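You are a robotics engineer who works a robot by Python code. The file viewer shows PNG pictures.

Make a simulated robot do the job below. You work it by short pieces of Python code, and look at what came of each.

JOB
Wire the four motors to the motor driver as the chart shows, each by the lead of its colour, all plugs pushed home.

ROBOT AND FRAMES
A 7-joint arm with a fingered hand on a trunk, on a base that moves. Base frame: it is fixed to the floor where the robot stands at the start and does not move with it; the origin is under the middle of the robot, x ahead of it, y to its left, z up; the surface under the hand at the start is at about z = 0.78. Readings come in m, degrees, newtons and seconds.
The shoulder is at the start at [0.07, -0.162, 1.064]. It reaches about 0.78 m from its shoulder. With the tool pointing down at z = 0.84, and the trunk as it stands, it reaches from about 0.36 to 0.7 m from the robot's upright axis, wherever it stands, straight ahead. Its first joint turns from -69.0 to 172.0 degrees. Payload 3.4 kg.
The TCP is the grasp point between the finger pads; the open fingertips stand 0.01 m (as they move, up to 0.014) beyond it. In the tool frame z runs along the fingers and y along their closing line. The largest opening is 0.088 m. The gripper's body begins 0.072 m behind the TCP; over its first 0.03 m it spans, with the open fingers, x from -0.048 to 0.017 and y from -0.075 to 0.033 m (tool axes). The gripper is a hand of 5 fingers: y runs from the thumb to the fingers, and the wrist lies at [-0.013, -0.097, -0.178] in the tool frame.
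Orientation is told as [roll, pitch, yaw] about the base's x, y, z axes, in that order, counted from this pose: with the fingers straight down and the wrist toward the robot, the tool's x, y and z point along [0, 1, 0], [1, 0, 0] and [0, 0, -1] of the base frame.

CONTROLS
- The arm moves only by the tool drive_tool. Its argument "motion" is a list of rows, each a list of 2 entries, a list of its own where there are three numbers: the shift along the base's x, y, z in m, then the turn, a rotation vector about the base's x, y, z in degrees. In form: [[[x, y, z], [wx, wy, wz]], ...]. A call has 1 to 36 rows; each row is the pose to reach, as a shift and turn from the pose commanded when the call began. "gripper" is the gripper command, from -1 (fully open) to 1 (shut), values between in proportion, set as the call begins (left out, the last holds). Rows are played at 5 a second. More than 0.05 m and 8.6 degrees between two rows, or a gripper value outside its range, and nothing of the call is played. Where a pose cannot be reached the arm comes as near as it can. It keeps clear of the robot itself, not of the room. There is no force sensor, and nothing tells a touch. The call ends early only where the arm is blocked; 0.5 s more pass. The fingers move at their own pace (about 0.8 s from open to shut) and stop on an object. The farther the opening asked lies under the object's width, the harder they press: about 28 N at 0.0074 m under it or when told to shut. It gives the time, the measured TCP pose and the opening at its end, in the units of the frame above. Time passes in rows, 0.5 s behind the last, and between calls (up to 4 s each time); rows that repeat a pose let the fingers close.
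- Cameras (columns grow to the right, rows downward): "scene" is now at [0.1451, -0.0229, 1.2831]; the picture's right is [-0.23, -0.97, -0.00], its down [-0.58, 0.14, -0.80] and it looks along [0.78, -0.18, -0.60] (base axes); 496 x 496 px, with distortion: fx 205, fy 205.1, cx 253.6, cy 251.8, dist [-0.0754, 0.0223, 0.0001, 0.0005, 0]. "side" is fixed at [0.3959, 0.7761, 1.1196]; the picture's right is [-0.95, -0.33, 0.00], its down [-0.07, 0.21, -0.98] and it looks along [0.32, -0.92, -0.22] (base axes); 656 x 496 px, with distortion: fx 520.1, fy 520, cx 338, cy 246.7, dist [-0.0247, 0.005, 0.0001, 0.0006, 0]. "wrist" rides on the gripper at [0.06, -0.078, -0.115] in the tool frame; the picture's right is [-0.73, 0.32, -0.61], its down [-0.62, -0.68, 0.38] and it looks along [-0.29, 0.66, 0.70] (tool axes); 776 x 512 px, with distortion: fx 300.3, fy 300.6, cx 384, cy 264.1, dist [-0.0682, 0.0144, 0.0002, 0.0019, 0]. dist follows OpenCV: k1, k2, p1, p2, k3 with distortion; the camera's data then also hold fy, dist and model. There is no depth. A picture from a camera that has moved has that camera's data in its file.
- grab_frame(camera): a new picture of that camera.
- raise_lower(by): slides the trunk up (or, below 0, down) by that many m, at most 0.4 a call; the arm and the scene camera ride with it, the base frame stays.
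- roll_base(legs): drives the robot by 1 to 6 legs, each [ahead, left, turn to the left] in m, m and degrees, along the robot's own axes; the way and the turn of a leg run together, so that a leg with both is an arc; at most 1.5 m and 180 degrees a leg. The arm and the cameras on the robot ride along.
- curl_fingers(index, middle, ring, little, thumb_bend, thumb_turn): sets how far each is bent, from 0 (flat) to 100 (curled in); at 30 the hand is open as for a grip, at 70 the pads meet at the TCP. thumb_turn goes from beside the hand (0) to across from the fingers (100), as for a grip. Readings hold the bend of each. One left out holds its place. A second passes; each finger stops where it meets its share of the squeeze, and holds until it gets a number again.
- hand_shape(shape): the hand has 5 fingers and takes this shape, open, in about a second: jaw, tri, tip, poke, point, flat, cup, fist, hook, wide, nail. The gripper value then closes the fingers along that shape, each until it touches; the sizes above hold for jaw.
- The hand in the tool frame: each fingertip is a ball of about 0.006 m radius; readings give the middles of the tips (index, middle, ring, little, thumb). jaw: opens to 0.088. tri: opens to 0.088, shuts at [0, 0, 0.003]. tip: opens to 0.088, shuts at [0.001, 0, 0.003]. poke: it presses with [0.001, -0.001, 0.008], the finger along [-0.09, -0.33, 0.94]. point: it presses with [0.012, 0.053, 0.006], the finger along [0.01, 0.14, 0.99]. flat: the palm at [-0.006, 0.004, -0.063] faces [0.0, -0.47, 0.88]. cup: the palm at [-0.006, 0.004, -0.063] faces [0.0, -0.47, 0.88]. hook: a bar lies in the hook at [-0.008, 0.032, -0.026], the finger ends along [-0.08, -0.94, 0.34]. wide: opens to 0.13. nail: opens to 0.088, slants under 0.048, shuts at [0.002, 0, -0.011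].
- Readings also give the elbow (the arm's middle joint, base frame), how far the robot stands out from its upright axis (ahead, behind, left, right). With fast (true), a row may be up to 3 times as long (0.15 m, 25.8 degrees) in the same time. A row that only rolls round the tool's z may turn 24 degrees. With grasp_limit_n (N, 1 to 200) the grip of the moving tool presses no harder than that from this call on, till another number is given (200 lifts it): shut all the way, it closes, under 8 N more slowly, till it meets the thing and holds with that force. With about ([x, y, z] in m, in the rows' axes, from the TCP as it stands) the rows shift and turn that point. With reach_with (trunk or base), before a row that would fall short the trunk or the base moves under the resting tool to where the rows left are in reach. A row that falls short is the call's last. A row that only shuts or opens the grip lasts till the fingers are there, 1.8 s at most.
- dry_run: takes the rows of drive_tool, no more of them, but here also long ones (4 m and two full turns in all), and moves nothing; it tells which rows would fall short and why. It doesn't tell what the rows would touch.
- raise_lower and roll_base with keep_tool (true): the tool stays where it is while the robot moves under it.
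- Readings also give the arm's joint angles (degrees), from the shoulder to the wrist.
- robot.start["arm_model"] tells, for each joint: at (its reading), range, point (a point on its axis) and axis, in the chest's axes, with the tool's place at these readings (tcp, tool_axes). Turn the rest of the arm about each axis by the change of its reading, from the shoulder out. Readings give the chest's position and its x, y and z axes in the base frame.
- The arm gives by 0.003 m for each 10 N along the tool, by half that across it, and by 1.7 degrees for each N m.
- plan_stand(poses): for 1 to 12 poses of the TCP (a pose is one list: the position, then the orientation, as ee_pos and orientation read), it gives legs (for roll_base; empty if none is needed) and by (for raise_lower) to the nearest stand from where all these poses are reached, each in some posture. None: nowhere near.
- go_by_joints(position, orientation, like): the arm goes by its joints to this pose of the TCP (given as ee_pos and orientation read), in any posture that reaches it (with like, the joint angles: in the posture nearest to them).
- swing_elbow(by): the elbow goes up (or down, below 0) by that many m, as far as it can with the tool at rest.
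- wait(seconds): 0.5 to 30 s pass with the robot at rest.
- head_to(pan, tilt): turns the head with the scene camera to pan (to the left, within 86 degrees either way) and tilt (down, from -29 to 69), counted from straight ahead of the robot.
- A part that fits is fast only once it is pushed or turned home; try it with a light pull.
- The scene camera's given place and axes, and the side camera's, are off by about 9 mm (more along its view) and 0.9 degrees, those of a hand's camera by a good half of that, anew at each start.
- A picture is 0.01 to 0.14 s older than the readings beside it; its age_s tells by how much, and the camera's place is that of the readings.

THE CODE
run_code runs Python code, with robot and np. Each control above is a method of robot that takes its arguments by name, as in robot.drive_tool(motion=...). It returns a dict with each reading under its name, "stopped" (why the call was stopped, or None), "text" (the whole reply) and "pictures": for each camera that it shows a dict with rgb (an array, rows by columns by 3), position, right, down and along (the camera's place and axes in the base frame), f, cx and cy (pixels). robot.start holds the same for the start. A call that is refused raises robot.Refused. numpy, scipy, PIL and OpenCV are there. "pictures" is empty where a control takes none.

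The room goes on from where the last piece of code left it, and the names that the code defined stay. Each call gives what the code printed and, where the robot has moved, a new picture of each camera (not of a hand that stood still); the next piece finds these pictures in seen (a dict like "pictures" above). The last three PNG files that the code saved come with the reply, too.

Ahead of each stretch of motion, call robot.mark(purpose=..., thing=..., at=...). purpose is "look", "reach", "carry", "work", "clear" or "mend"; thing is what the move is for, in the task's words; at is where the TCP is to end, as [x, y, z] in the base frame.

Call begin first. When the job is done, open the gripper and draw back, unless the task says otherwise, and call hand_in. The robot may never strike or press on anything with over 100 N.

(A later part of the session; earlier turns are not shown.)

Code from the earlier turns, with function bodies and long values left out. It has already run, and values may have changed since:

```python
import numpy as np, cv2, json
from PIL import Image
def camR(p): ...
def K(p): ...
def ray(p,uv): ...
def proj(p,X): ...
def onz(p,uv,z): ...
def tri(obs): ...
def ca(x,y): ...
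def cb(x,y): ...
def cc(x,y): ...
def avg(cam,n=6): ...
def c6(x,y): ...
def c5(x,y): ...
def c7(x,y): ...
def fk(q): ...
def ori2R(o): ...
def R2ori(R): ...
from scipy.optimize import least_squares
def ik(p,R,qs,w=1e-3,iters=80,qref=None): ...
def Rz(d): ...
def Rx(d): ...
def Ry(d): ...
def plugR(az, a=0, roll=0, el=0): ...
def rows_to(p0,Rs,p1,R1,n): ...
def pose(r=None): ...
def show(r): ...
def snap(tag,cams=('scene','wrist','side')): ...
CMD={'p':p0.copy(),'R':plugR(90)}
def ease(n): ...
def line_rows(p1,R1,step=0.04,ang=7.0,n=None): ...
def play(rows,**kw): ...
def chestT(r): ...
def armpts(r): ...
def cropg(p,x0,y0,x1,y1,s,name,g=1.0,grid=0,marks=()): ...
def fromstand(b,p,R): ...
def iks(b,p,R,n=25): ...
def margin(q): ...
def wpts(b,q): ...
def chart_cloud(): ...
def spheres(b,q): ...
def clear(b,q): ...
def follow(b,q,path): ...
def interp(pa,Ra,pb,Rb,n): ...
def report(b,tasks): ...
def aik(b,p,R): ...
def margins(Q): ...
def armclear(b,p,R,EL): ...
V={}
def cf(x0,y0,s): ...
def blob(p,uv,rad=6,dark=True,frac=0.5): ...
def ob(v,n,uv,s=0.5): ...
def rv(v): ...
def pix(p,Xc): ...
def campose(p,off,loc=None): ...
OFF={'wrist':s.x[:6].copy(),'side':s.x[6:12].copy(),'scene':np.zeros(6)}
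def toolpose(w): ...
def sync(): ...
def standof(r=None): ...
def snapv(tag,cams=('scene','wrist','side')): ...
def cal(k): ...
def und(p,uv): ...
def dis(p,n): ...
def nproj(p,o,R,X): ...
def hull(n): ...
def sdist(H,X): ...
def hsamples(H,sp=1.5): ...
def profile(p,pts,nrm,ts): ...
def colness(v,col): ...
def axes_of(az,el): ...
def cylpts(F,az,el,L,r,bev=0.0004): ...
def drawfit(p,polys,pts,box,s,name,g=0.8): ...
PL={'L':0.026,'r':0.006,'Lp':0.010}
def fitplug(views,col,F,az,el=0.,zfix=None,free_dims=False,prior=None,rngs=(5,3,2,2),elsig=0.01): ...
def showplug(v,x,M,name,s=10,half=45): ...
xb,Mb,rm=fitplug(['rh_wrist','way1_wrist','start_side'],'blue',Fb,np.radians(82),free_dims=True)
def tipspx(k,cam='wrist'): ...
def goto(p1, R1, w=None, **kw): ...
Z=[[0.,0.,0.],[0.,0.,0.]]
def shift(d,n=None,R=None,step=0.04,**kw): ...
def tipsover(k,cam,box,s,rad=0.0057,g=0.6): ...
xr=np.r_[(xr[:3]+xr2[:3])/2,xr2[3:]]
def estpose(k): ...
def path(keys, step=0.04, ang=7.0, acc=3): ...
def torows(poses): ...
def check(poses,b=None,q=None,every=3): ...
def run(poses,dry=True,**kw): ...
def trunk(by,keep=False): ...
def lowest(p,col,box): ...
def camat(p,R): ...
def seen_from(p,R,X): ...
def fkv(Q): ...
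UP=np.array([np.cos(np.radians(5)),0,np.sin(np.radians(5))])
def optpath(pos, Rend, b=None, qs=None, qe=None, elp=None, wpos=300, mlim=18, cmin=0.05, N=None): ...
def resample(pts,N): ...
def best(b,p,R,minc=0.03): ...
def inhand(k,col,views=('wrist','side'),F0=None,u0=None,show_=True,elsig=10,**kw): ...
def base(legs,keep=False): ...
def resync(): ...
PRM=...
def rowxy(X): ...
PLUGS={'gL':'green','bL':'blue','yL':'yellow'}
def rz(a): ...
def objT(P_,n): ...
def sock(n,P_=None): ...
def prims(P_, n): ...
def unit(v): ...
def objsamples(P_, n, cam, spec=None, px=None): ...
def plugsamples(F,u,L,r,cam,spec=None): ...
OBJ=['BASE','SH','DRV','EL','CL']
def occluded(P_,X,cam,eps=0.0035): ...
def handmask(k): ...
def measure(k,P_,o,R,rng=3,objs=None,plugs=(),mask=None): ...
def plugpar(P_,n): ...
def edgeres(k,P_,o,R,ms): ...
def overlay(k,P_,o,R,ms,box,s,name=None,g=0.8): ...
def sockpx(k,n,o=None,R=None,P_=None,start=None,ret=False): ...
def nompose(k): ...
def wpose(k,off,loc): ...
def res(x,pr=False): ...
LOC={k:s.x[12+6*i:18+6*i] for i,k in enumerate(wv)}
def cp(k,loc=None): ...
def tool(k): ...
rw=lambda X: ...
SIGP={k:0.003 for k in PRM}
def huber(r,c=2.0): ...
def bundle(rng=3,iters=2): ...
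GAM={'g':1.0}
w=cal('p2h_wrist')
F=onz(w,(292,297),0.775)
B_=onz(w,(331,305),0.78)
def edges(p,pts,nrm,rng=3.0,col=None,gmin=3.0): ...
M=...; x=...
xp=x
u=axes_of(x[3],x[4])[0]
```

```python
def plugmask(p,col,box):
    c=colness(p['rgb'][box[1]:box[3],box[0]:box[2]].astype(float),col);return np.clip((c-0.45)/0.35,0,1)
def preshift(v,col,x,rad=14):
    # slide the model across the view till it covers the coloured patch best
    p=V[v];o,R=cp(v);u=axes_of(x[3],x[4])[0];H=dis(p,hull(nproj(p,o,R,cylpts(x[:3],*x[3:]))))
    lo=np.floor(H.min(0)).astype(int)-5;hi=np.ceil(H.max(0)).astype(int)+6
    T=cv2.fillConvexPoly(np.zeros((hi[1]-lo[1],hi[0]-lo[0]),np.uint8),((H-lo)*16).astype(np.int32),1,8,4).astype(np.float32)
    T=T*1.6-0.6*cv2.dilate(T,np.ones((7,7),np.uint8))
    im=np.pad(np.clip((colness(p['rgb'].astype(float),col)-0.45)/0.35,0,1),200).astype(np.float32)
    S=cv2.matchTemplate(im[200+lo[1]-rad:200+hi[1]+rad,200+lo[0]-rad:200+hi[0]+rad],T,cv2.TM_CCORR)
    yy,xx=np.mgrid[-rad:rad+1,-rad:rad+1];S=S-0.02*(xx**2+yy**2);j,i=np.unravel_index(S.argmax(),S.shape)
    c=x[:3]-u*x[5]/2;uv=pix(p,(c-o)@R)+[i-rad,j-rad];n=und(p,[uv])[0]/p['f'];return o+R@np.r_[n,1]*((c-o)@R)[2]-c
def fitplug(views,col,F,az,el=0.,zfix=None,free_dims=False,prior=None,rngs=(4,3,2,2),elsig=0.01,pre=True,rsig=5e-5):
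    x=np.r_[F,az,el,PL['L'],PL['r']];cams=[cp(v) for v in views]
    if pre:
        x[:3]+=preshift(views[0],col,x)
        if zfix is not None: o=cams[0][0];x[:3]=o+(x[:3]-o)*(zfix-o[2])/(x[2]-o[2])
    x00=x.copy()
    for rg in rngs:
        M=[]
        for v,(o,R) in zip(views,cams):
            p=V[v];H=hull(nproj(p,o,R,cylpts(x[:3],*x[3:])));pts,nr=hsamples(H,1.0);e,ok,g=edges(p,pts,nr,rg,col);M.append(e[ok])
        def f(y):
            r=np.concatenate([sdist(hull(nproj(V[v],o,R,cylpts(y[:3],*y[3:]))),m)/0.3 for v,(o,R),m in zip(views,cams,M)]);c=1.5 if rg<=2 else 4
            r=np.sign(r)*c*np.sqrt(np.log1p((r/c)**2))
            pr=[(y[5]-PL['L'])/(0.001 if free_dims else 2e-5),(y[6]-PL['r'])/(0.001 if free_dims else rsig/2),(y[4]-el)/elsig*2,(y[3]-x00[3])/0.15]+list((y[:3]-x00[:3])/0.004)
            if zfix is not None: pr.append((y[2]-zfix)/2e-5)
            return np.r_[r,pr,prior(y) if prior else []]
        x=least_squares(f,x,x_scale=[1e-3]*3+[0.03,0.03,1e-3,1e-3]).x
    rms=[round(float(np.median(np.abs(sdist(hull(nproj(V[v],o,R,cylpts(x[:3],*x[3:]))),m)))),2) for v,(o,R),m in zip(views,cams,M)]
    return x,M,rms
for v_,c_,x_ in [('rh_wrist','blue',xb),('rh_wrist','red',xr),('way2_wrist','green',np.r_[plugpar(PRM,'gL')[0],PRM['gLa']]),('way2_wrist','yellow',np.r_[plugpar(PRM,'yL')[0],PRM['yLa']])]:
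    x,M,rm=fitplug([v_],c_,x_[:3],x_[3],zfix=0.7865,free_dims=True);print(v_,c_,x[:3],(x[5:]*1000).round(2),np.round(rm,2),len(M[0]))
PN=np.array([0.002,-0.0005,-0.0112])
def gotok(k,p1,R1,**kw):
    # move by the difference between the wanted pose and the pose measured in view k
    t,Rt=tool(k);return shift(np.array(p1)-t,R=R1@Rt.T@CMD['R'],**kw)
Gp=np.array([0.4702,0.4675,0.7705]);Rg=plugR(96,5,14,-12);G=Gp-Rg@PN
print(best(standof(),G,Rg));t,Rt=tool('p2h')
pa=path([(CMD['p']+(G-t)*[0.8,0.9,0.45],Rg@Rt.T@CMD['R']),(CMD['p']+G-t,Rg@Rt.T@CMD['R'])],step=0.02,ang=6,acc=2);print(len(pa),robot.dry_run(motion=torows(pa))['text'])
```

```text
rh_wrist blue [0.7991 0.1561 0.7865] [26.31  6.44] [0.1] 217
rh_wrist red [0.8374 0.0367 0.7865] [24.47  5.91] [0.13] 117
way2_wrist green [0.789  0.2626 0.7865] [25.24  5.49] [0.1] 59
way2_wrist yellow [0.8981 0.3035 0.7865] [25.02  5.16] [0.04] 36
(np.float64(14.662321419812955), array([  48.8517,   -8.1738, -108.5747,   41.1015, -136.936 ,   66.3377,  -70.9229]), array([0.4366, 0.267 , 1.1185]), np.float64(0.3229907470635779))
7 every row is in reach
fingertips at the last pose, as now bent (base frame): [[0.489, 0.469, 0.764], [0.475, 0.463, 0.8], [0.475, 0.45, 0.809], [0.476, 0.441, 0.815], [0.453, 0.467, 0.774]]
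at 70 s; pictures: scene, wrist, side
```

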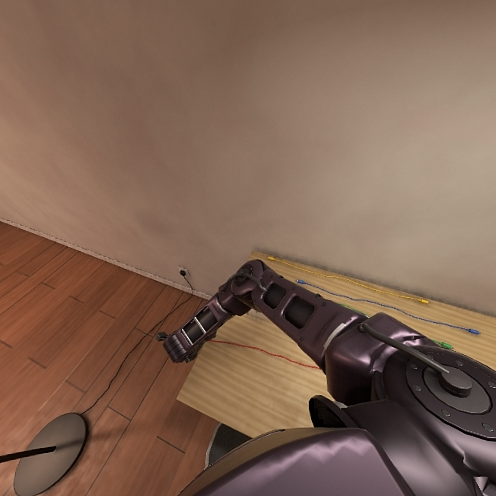

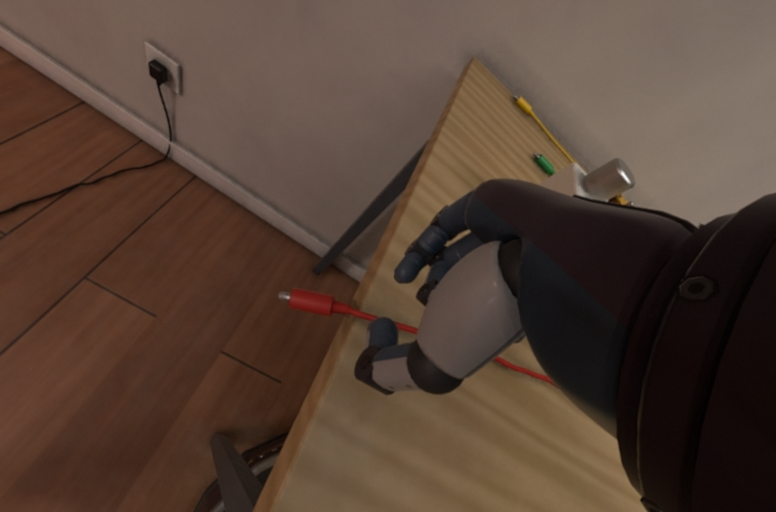

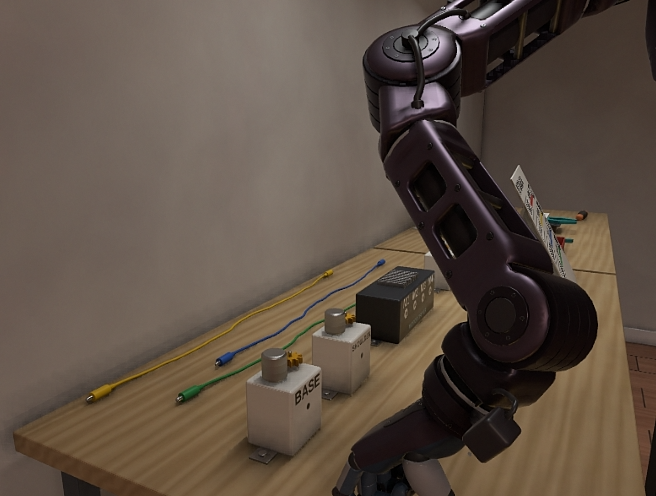

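```python
edges0=edges
def edges(p,pts,nrm,rng=3.0,col=None,gmin=3.0):
    e,ok,g=edges0(p,pts,nrm,rng,col,gmin)
    if not col: return e,ok,g
    ts=np.arange(-3.5,3.51,0.25)
    for it in range(2):
        v,ok2=profile(p,e,nrm,ts);v=(np.clip(v,0,255)/255)**GAM['g']
        fg=v[:,(ts<=-2)&(ts>=-3)].mean(1);bg=v[:,(ts>=2.25)&(ts<=3.25)].mean(1)
        fh=unit(fg);bp=bg-(bg*fh).sum(1,keepdims=True)*fh;nb=np.linalg.norm(bp,axis=1)
        B=(v*bp[:,None]).sum(2)/np.maximum(nb**2,1e-9)[:,None];m=np.abs(ts)<=2.0
        t=2.125-np.clip(B[:,m],0,1).sum(1)*0.25
        e=e+nrm*np.clip(t,-1.5,1.5)[:,None]
    return e,ok&ok2&(nb>0.15*np.linalg.norm(bg,axis=1))&(nb>0.004)&(np.abs(t)<0.5),g
for v_,c_,x_ in [('rh_wrist','blue',xb),('rh_wrist','red',xr),('way2_wrist','green',np.r_[plugpar(PRM,'gL')[0],PRM['gLa']]),('turn_wrist','green',np.r_[plugpar(PRM,'gL')[0],PRM['gLa']]),('way2_wrist','yellow',np.r_[plugpar(PRM,'yL')[0],PRM['yLa']])]:
    x,M,rm=fitplug([v_],c_,x_[:3],x_[3],zfix=0.7865,free_dims=True);print(v_,c_,x[:3],(x[5:]*1000).round(2),np.round(rm,2),len(M[0]))
r=run(pa,dry=False);show(r)
ps=snapv('p2d')
def locate(k,objs=None,plugs=(),socks=(),rngs=(4,2.5,2),pr=True,sp=0.0006):
    k=k+'_wrist';loc=LOC.get(k,np.zeros(6)).copy()
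    for rg in rngs:
        o,R=wpose(k,OFF['wrist'],loc);ms=measure(k,PRM,o,R,rg,objs,plugs);so={n:sockpx(k,n,o,R) for n in socks}
        def f(y):
            o,R=wpose(k,OFF['wrist'],y);r=np.concatenate([edgeres(k,PRM,o,R,ms)]+[(pix(V[k],(sock(n)-o)@R)-uv)/0.15 for n,uv in so.items()]);c=1.5 if rg<3 else 4
            return np.r_[np.sign(r)*c*np.sqrt(np.log1p((r/c)**2)),y[:3]/sp,y[3:]/0.0012]
        s=least_squares(f,loc,x_scale=1e-3);loc=s.x
    LOC[k]=loc;sd=np.sqrt(np.diag(np.linalg.inv(s.jac.T@s.jac)))
    if pr: print('locate',k,(loc[:3]*1000).round(2),np.degrees(loc[3:]).round(2),'sd',(sd[:3]*1000).round(2),'n',len(s.fun)-6,'med',round(float(np.median(np.abs(s.fun))),2))
    return ms
locate('p2d',plugs=PLUGS)
for views in (['p2d_wrist'],['p2d_wrist','p2h_wrist','p2high_wrist']):
    x,M,rm=fitplug(views,'red',xp[:3]+[0,0,0.002],np.radians(96),np.radians(-22),elsig=0.3);t,Rt=tool('p2d');u=axes_of(x[3],x[4])[0]
    print(x,np.degrees(x[3:5]),rm,'pinch station in tool',Rt.T@(x[:3]-0.016*u-t),Rt.T@u)
showplug('p2d_wrist',x,M[0],'a.png',9,60)
```

```text
rh_wrist blue [0.7991 0.1561 0.7865] [26.28  6.42] [0.09] 214
rh_wrist red [0.8356 0.0374 0.7865] [24.17  7.49] [0.1] 67
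way2_wrist green [0.7873 0.2637 0.7865] [25.79  6.98] [0.1] 47
turn_wrist green [0.7876 0.2641 0.7865] [26.38  6.66] [0.09] 131
way2_wrist yellow [0.8981 0.3038 0.7865] [25.36  6.66] [0.07] 28
stopped None
time_s 71.7
ee_pos [0.4673, 0.4644, 0.7602]
orientation [-6.9, 13.8, 3.1]
gripper_width 0.0244
bend [70.0, 93.0, 95.0, 96.0, 50.0, 100.0]
fingertips [[0.0019, 0.0191, -0.0103], [-0.0069, -0.0026, -0.0405], [-0.0213, -0.0067, -0.0466], [-0.0295, -0.0069, -0.052], [0.0027, -0.0184, -0.011]]
joint angles [49.8, -7.4, -110.5, 43.0, -135.6, 66.2, -69.1]
elbow [0.4396, 0.2678, 1.1213]
robot x, y, heading [0.1528, 0.1504, 39.4]
chest position [0.1543, 0.1525, 1.3235]
locate p2d_wrist [-0.29 -0.59 -0.13] [-0.    0.02 -0.08] sd [0.57 0.5  0.47] n 9 med 0.48
[ 0.4687  0.4822  0.7624  1.7081 -0.3288  0.026   0.0065] [ 97.8688 -18.8379] [0.24] pinch station in tool [ 0.0014  0.0025 -0.0088] [ 0.9763 -0.001   0.2162]
[ 0.4698  0.4813  0.7604  1.6102 -0.5296  0.026   0.0064] [ 92.258  -30.3443] [0.21, 0.28, 0.64] pinch station in tool [ 0.0016  0.0019 -0.0096] [0.9156 0.1312 0.3801]
at 72 s; pictures: scene, wrist, side, a.png
```

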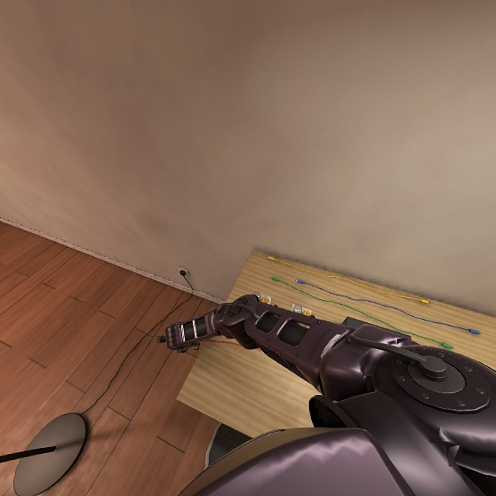

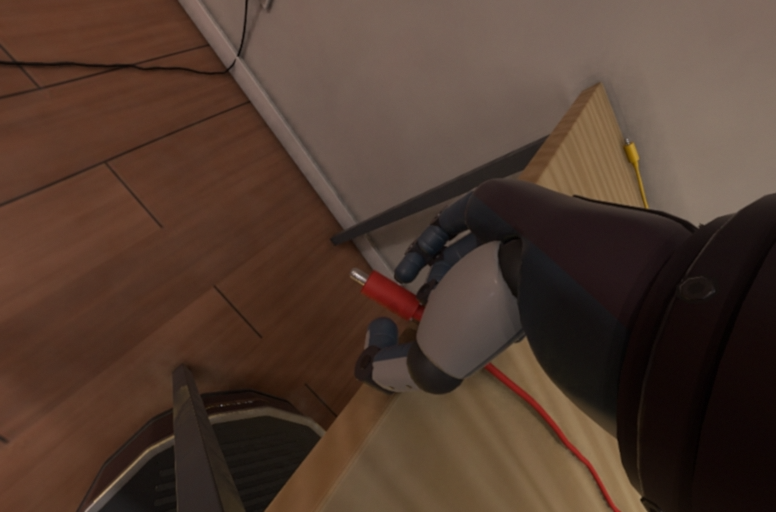

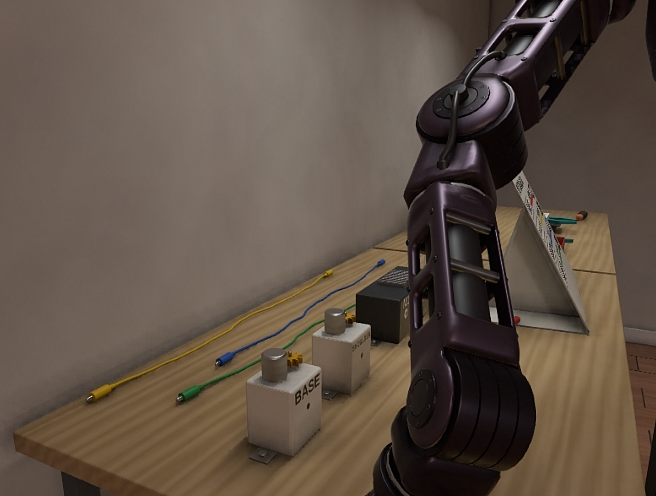

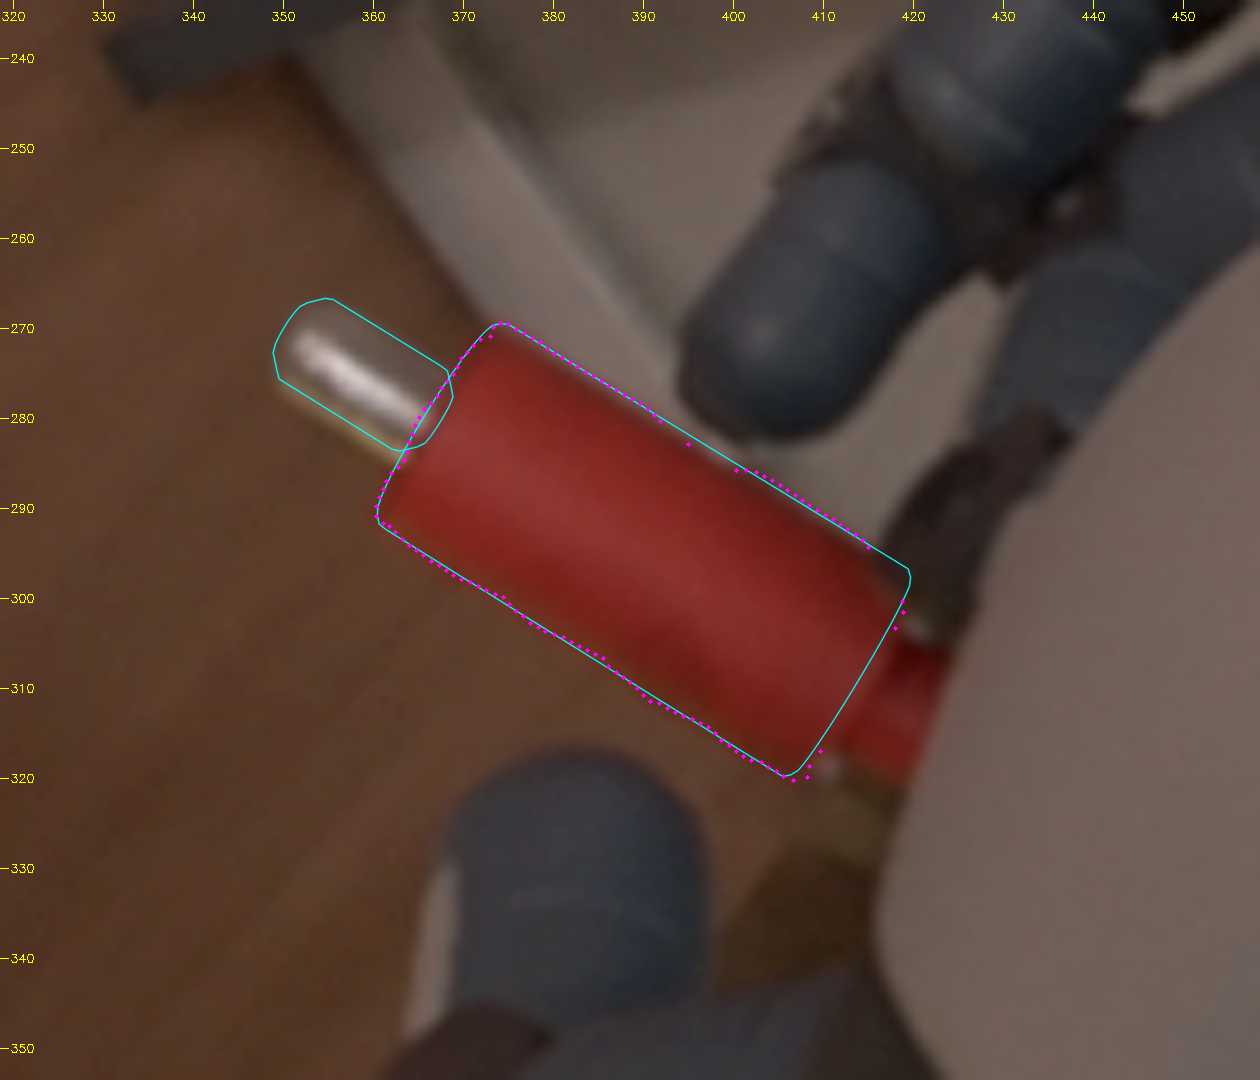

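```python
im=V['p2d_wrist']['rgb'][255:330,340:430];Y=cv2.cvtColor(im,cv2.COLOR_RGB2YCrCb)
def nz(a): a=a.astype(float);return cv2.resize(((a-a.min())/(a.max()-a.min())*255).astype(np.uint8),None,fx=9,fy=9,interpolation=cv2.INTER_NEAREST)
Image.fromarray(np.vstack([np.hstack([nz(np.clip(Y[...,0],0,110)),nz(Y[...,1])]),np.hstack([nz(np.clip(im[...,0],0,130)),nz(np.clip(im[...,1],0,110))])])).save('a.png')
w=V['p2d_wrist']['rgb']
for xx in (384,385): print(w[272:284,xx].T);print(w[301:313,xx].T)
```

```text
[[100 101 103  99  86  83  89  95 100 103 105 109]
 [ 85  84  81  68  42  26  22  21  22  22  22  25]
 [ 78  77  74  62  37  21  17  17  18  19  18  20]]
[[101  98  95  94  91  86  81  74  71  70  71  71]
 [ 22  22  23  27  31  35  40  40  40  41  43  44]
 [ 16  14  13  15  18  21  24  25  25  26  27  28]]
[[ 99 100 101 101  92  83  84  91  98 101 106 108]
 [ 84  84  84  77  56  33  23  21  22  21  24  25]
 [ 77  77  76  70  51  28  17  15  17  17  19  19]]
[[100  99  96  94  91  89  82  78  73  72  71  70]
 [ 21  22  22  25  28  33  36  39  40  43  43  43]
 [ 15  14  13  14  15  19  21  24  25  28  27  27]]
at 72 s; pictures: a.png
```

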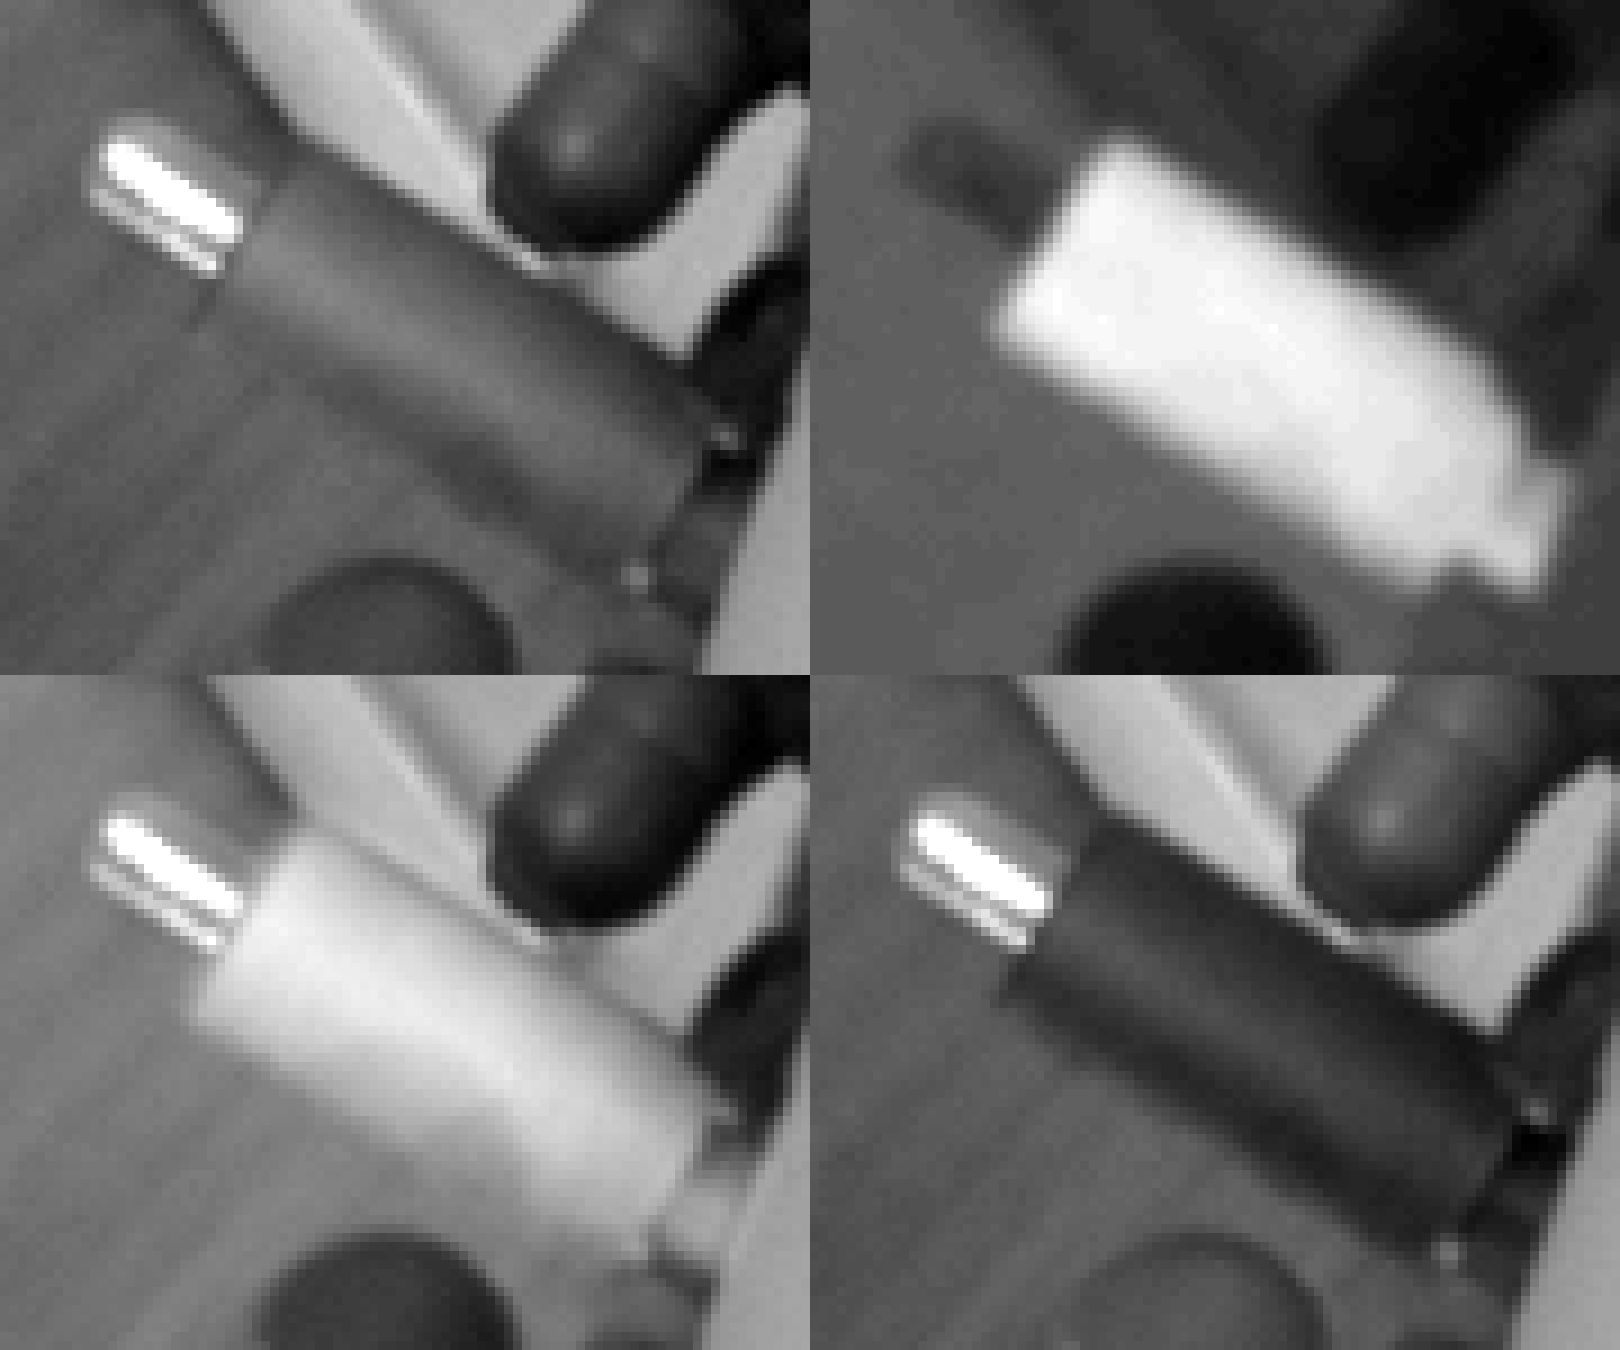

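```python
def edges(p,pts,nrm,rng=3.0,col=None,gmin=3.0):
    ts=np.arange(-rng-2.5,rng+2.51,0.25);v,ok=profile(p,pts,nrm,ts);v=np.clip(v,0,255)
    ref=np.clip(v.mean((1,2),keepdims=True),20,255);vl=(v/ref)**GAM['g']*ref/GAM['g']
    g=np.linalg.norm(np.gradient(vl,ts,axis=1),axis=2);m=np.abs(ts)<=rng;a=np.arange(len(pts))
    if col:
        c=colness(v,col);cin=np.roll(c,8,1);cout=np.roll(c,-8,1);good=(cin>0.55)&(cin-cout>0.3)&(cout<0.65);g2=g*good*m
    else: g2=g*m*np.exp(-0.5*(ts/(1.5*rng))**2)
    i=np.clip(g2.argmax(1),1,len(ts)-2)
    if not col:
        for _ in range(3): i=np.clip(np.where(g[a,i+1]>g[a,i],i+1,np.where(g[a,i-1]>g[a,i],i-1,i)),1,len(ts)-2)
    gm,g0,gp=g[a,i-1],g[a,i],g[a,i+1];pk=(g0>=gm)&(g0>=gp)&(g2[a,i]>0)&(g0>gmin)
    t=ts[i]+0.25*0.5*(gm-gp)/np.where(np.abs(gm-2*g0+gp)>1e-9,gm-2*g0+gp,-1e-9)
    return pts+nrm*t[:,None],ok&pk,g0
def inhand(k,col,views=('wrist',),F0=None,u0=None,elsig=0.5,st=0.016,**kw):
    t,Rt=tool(k);F=t+Rt@(np.array([0.0185,0,-0.0105]) if F0 is None else np.array(F0));u=Rt@unit(UP if u0 is None else np.array(u0,float))
    x,M,rm=fitplug([k+'_'+v for v in views],col,F,np.arctan2(u[1],u[0]),np.arcsin(u[2]),elsig=elsig,**kw)
    u=axes_of(x[3],x[4])[0];Ft=Rt.T@(x[:3]-t);ut=Rt.T@u;s_=(Ft[0]-0.0025)/ut[0]
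    print(k,views,'F',x[:3],'az,el',np.degrees(x[3:5]).round(1),'| tool F',Ft,'yaw,pitch',np.degrees([np.arcsin(ut[1]),np.arcsin(ut[2])]).round(1),'pinch at',round(s_,4),(Ft-s_*ut)[1:],rm,'r',round(x[6],5))
    return x,M,Ft,ut
for k in ['rd2','rg2','rl2','rl3','rmid']: inhand(k,'red')
inhand('rd2','red',zfix=0.7865,elsig=0.01)
inhand('p2d','red',u0=[1,0,0.25])
for views in (['p2d_wrist','p2h_wrist'],['p2d_wrist','p2high_wrist'],['p2d_wrist','p2h_wrist','p2high_wrist']):
    x,M,rm=fitplug(views,'red',xp[:3]+[0,0,0.002],np.radians(96),np.radians(-22),elsig=0.3);t,Rt=tool('p2d');u=axes_of(x[3],x[4])[0]
    print(x,np.degrees(x[3:5]),rm,'pinch station in tool',Rt.T@(x[:3]-0.016*u-t),Rt.T@u,'at edge',x[:3]-u*(x[1]-0.4436)/u[1])
T_,e_=tri([(cal('p2d_wrist'),(349.7,272.3)),(cal('p2h_wrist'),(277.7,294.7)),(cal('p2high_wrist'),(249.8,331))]);print('tip',T_,e_,Rt.T@(T_-t))
```

```text
rd2 ('wrist',) F [0.8415 0.0351 0.7818] az,el [73.1 -8.5] | tool F [ 0.0156  0.0046 -0.0052] yaw,pitch [ 9.3 13.2] pinch at 0.0137 [ 0.0024 -0.0083] [0.32] r 0.00651
rg2 ('wrist',) F [0.844  0.035  0.7807] az,el [77.4 -4.7] | tool F [ 0.0152  0.0054 -0.0037] yaw,pitch [5.  9.4] pinch at 0.013 [ 0.0043 -0.0058] [0.29] r 0.00649
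rl2 ('wrist',) F [0.8356 0.0374 0.8228] az,el [82.5  0.4] | tool F [ 0.0181  0.     -0.0092] yaw,pitch [-0.1  4.3] pinch at 0.0157 [ 0.0001 -0.0103] [0.09] r 0.00647
rl3 ('wrist',) F [0.8365 0.0369 1.205 ] az,el [82.4  5.8] | tool F [ 0.0184 -0.0004 -0.0111] yaw,pitch [-0.  -1.1] pinch at 0.0159 [-0.0004 -0.0108] [0.11] r 0.00649
rmid ('wrist',) F [ 0.5226 -0.0024  1.0615] az,el [12.8  7.9] | tool F [ 0.0177  0.001  -0.0114] yaw,pitch [-0.3 -7.5] pinch at 0.0153 [ 0.001  -0.0094] [0.16] r 0.00649
rd2 ('wrist',) F [0.8377 0.0375 0.7865] az,el [81.2 -0.1] | tool F [ 0.0179  0.0005 -0.0096] yaw,pitch [1.2 4.9] pinch at 0.0155 [ 0.0001 -0.011 ] [0.14] r 0.00649
p2d ('wrist',) F [0.4703 0.4805 0.7593] az,el [ 96.8 -22.8] | tool F [ 0.0155  0.0047 -0.0025] yaw,pitch [ 1.9 16. ] pinch at 0.0136 [ 0.0043 -0.0063] [0.2] r 0.00649
[ 0.4699  0.4811  0.7602  1.6747 -0.4306  0.026   0.0065] [ 95.9547 -24.6711] [0.29, 0.6] pinch station in tool [ 0.0008  0.0032 -0.0082] [0.9512 0.054  0.3038] at edge [0.4738 0.4436 0.7775]
[ 0.4691  0.4817  0.7617  1.6718 -0.4295  0.026   0.0064] [ 95.7894 -24.6057] [0.24, 0.28] pinch station in tool [ 0.0013  0.0021 -0.0095] [0.9516 0.0563 0.3021] at edge [0.4729 0.4436 0.7792]
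[ 0.4694  0.4814  0.7612  1.6709 -0.4295  0.026   0.0064] [ 95.7371 -24.6069] [0.31, 0.65, 0.3] pinch station in tool [ 0.0011  0.0025 -0.0091] [0.9516 0.0571 0.3019] at edge [0.4732 0.4436 0.7786]
tip [0.4697 0.4897 0.7537] [0.0006, 0.0013, 0.0008] [0.0254 0.0059 0.0019]
at 72 s; pictures: none, as the robot has not moved
```

```python
def edgeprior(y):
    u=axes_of(y[3],y[4])[0];return [((y[2]-u[2]*(y[1]-0.4436)/u[1])-0.7823)/0.00002]
for views in (['p2d_wrist'],['p2h_wrist'],['p2d_wrist','p2high_wrist'],['p2d_wrist','p2h_wrist','p2high_wrist']):
    x,M,rm=fitplug(views,'red',xp[:3]+[0,0,0.002],np.radians(96),np.radians(-24),elsig=0.1,prior=edgeprior,rsig=3e-4);t,Rt=tool('p2d');u=axes_of(x[3],x[4])[0]
    print(x,np.degrees(x[3:5]),rm,'pinch station in tool',Rt.T@(x[:3]-0.016*u-t),Rt.T@u)
k='p2h_wrist';o,R=cp(k);E=np.array([[0.478+0.9937*s,0.443-0.1115*s,0.78] for s in np.linspace(-0.06,0.06,13)])
cropg(V[k],300,250,420,380,9,'a.png',0.6,10,pix(V[k],(E-o)@R))
k='p2d_wrist';o,R=cp(k)
cropg(V[k],260,250,620,512,4,'b.png',0.6,20,pix(V[k],(E-o)@R))
```

```text
[ 0.4686  0.4818  0.7626  1.6523 -0.4738  0.026   0.0063] [ 94.6717 -27.149 ] [0.22] pinch station in tool [ 0.0016  0.001  -0.0109] [0.9372 0.0835 0.3385]
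[ 0.4688  0.482   0.7649  1.6571 -0.4234  0.026   0.006 ] [ 94.9424 -24.2604] [0.19] pinch station in tool [ 0.0013  0.0009 -0.0125] [0.9536 0.0679 0.2933]
[ 0.4689  0.4817  0.7623  1.6493 -0.4824  0.026   0.0063] [ 94.4996 -27.6389] [0.22, 0.3] pinch station in tool [ 0.0015  0.0012 -0.0107] [0.9342 0.088  0.3457]
[ 0.469   0.4815  0.7619  1.6525 -0.4915  0.026   0.0063] [ 94.6815 -28.1586] [0.36, 0.69, 0.25] pinch station in tool [ 0.0015  0.0015 -0.0105] [0.9309 0.0873 0.3546]
at 72 s; pictures: a.png, b.png
```

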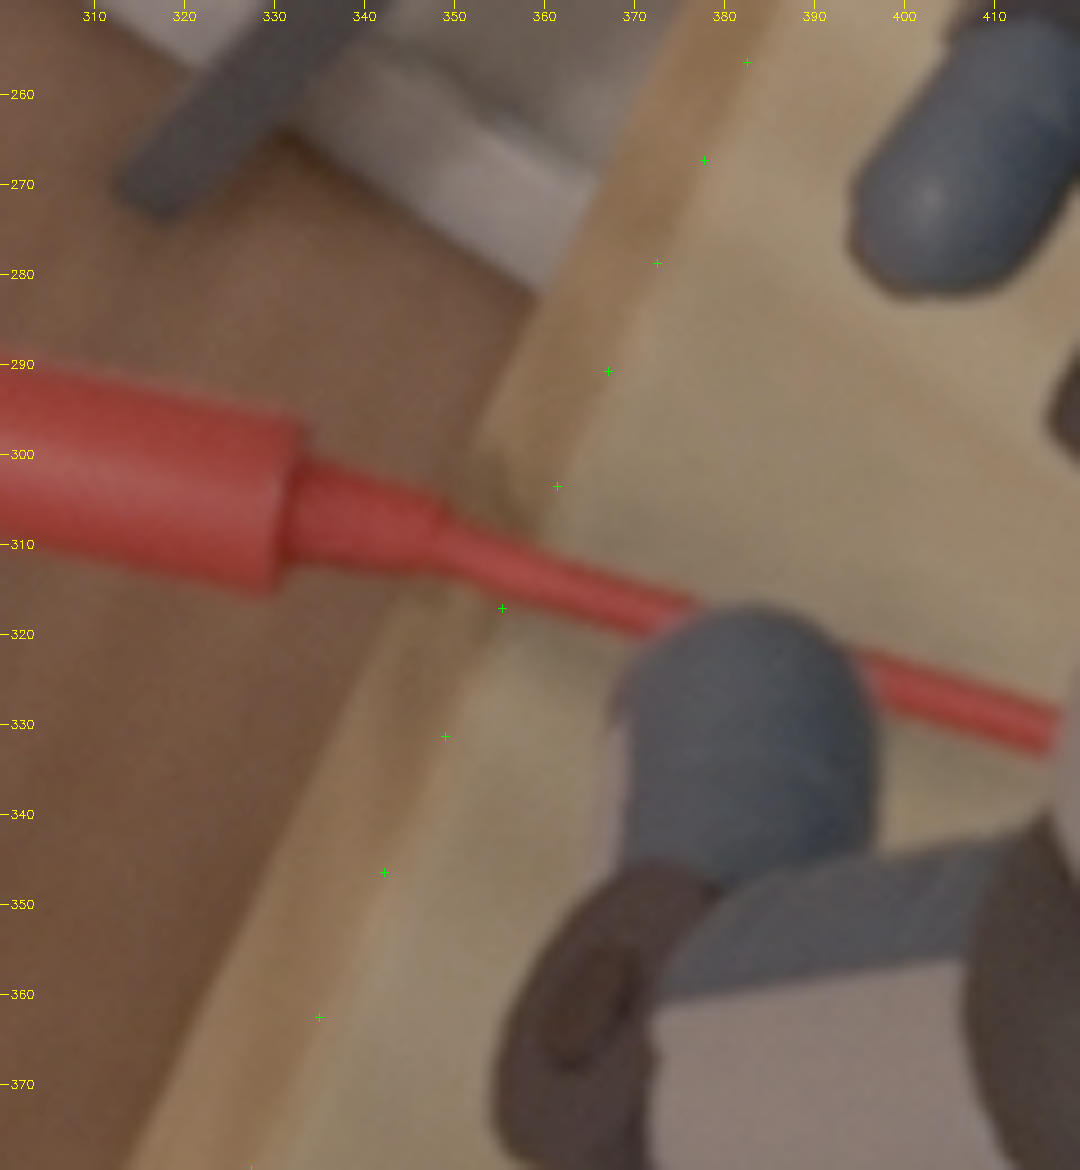

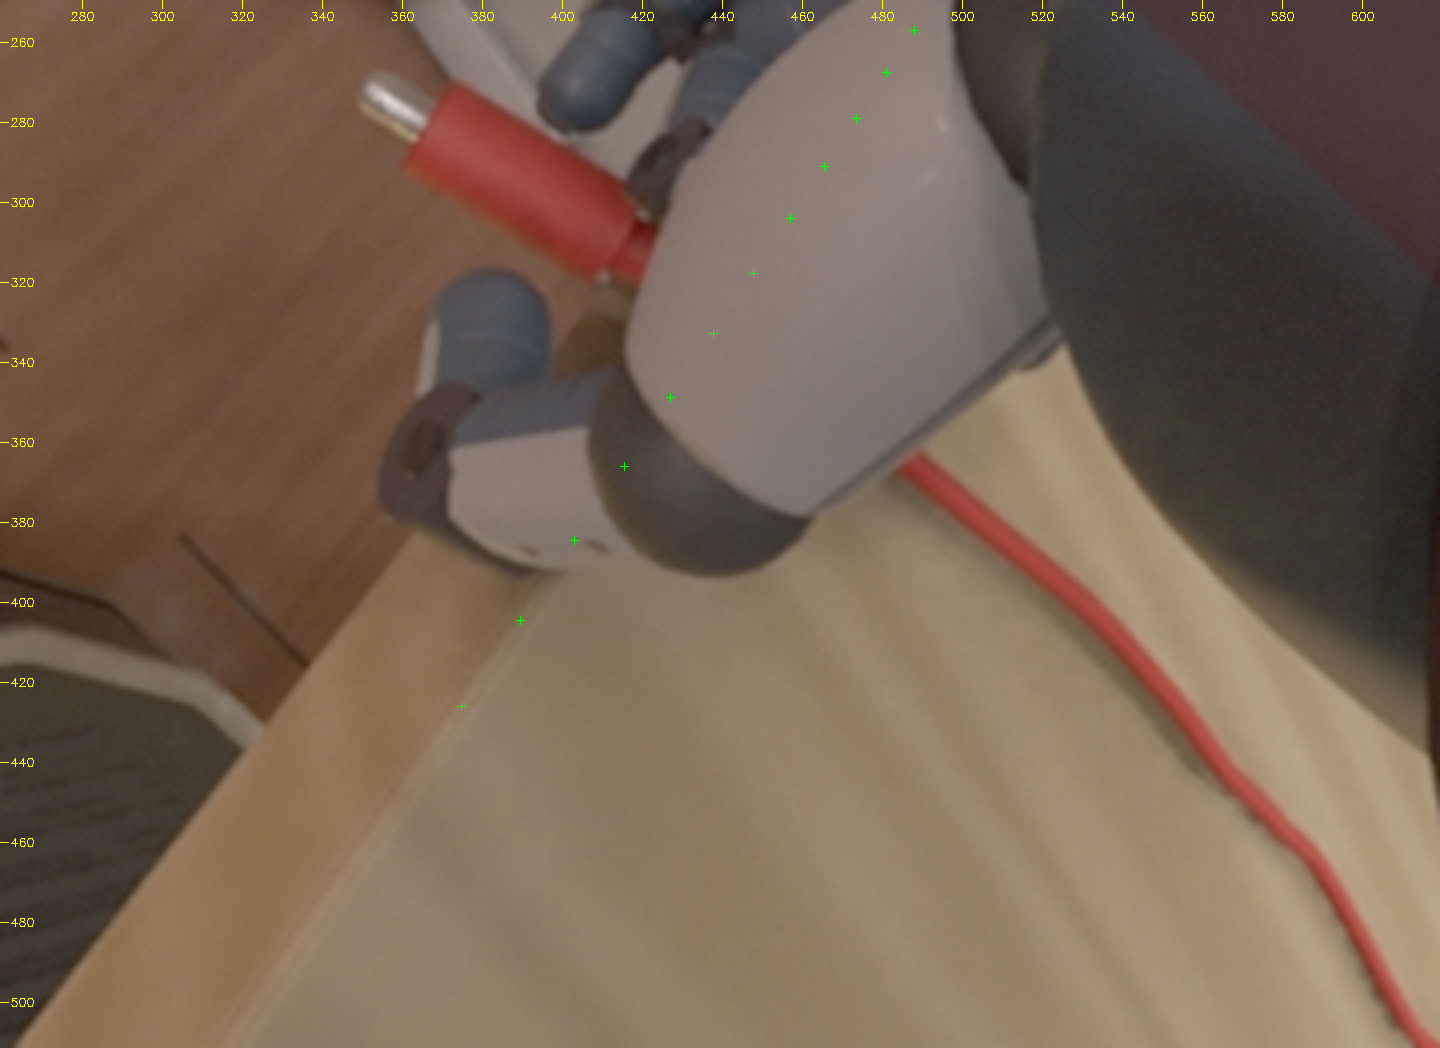

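```python
t,Rt=tool('p2d')
r=shift(Rt@np.array([-0.0005,0.0017,0.0016]),n=1)
r=play([Z],gripper=1.0,grasp_limit_n=5);show(r)
ps=snapv('p2g')
x,M,Ft,ut=inhand('p2g','red',u0=[1,0,0.3])
showplug('p2g_wrist',x,M[0],'a.png',9,60)
```

```text
stopped None
time_s 74.4
ee_pos [0.4704, 0.4628, 0.7584]
orientation [-7.1, 13.7, 3.3]
gripper_width 0.0062
bend [74.0, 98.0, 98.0, 100.0, 50.0, 100.0]
fingertips [[0.0032, 0.0077, -0.0106], [-0.0069, -0.0024, -0.0447], [-0.0209, -0.0061, -0.0498], [-0.0299, -0.0069, -0.0564], [0.0017, -0.014, -0.0115]]
joint angles [48.2, -7.5, -106.8, 41.2, -138.7, 66.4, -71.3]
elbow [0.4378, 0.2641, 1.1146]
robot x, y, heading [0.1528, 0.1504, 39.4]
chest position [0.1544, 0.1513, 1.3239]
p2g ('wrist',) F [0.4691 0.4793 0.7605] az,el [100.6 -24.9] | tool F [ 0.0154 -0.0005 -0.0041] yaw,pitch [-0.8 18.7] pinch at 0.0136 [-0.0003 -0.0084] [0.28] r 0.0065
at 75 s; pictures: scene, wrist, side, a.png
```

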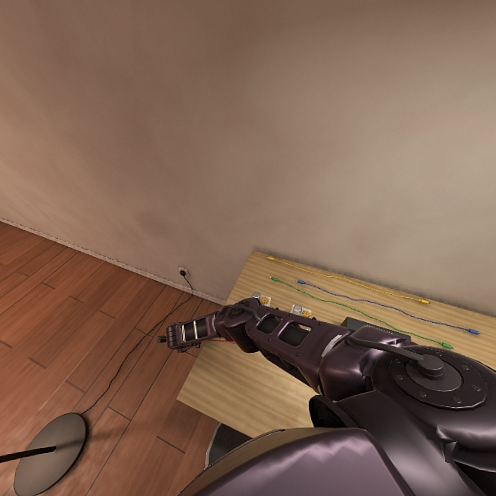

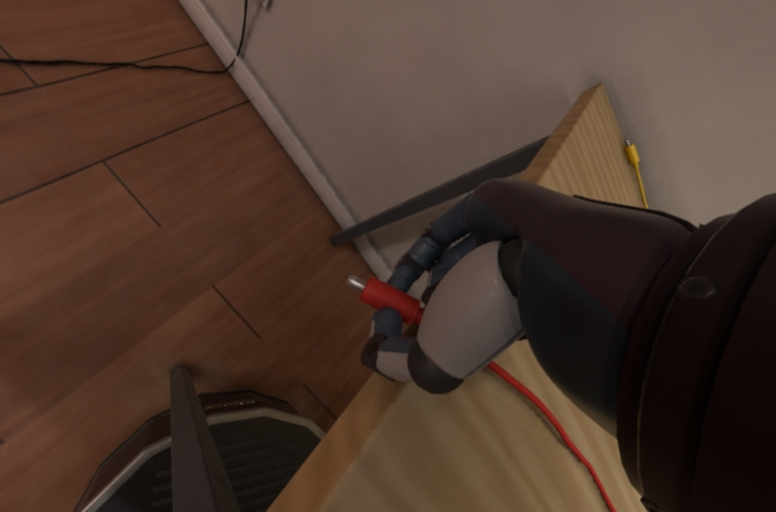

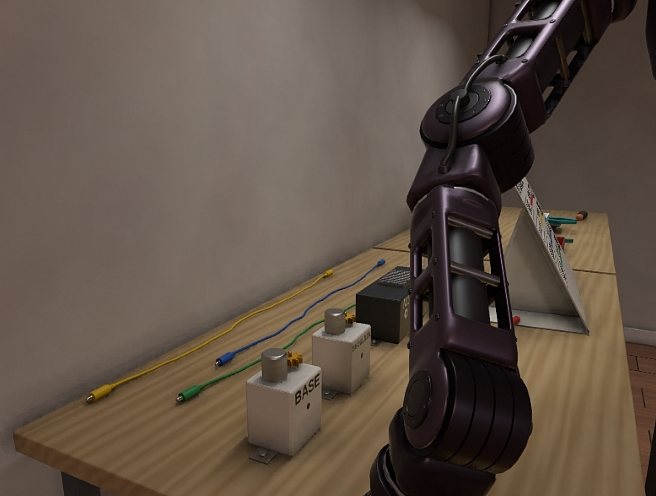

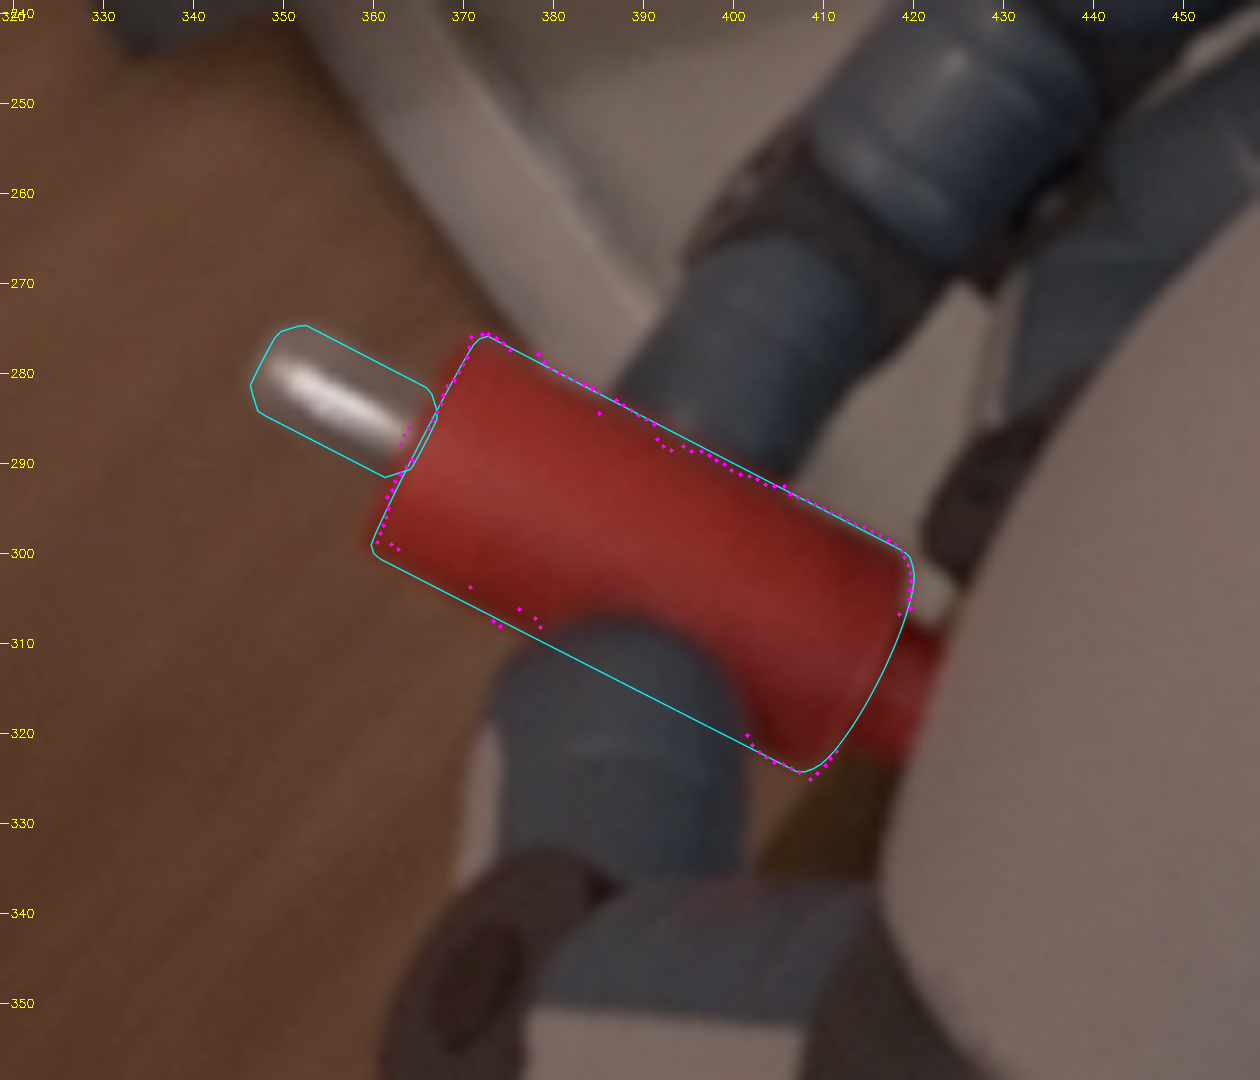

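```python
robot.mark(purpose='carry',thing='red lead',at=[0.55,0.295,0.815])
pa=path([(CMD['p']+[0,-0.002,0.02],plugR(96,5,14,-17)),(CMD['p']+[0,-0.012,0.06],plugR(92,5,14,-2))],step=0.014,ang=4,acc=2)
r=run(pa,grasp_limit_n=10);show(r)
ps=snapv('p2l')
x,M,Ft,ut=inhand('p2l','red',u0=[1,0,0.3])
Image.fromarray(np.hstack([cropg(V[k+'_wrist'],335,250,435,360,8,None,0.7,10) for k in ('p2g','p2l')])).save('a.png')
```

```text
stopped None
time_s 76.6
ee_pos [0.4708, 0.4515, 0.8187]
orientation [2.8, 13.8, 1.5]
gripper_width 0.0057
bend [74.0, 99.0, 100.0, 100.0, 50.0, 100.0]
fingertips [[0.0034, 0.0082, -0.0103], [-0.0071, -0.0019, -0.0463], [-0.0218, -0.0041, -0.054], [-0.0301, -0.0047, -0.0575], [0.0019, -0.0125, -0.0113]]
joint angles [58.3, 7.1, -111.0, 76.4, -140.7, 73.1, -49.2]
elbow [0.5143, 0.2304, 1.1476]
robot x, y, heading [0.1528, 0.1504, 39.4]
chest position [0.1552, 0.1528, 1.3215]
p2l ('wrist',) F [0.4712 0.4673 0.8227] az,el [ 93.8 -16.3] | tool F [ 0.0154  0.     -0.0037] yaw,pitch [ 1.7 19.1] pinch at 0.0137 [-0.0004 -0.0082] [0.27] r 0.00655
at 77 s; pictures: scene, wrist, side, a.png
```

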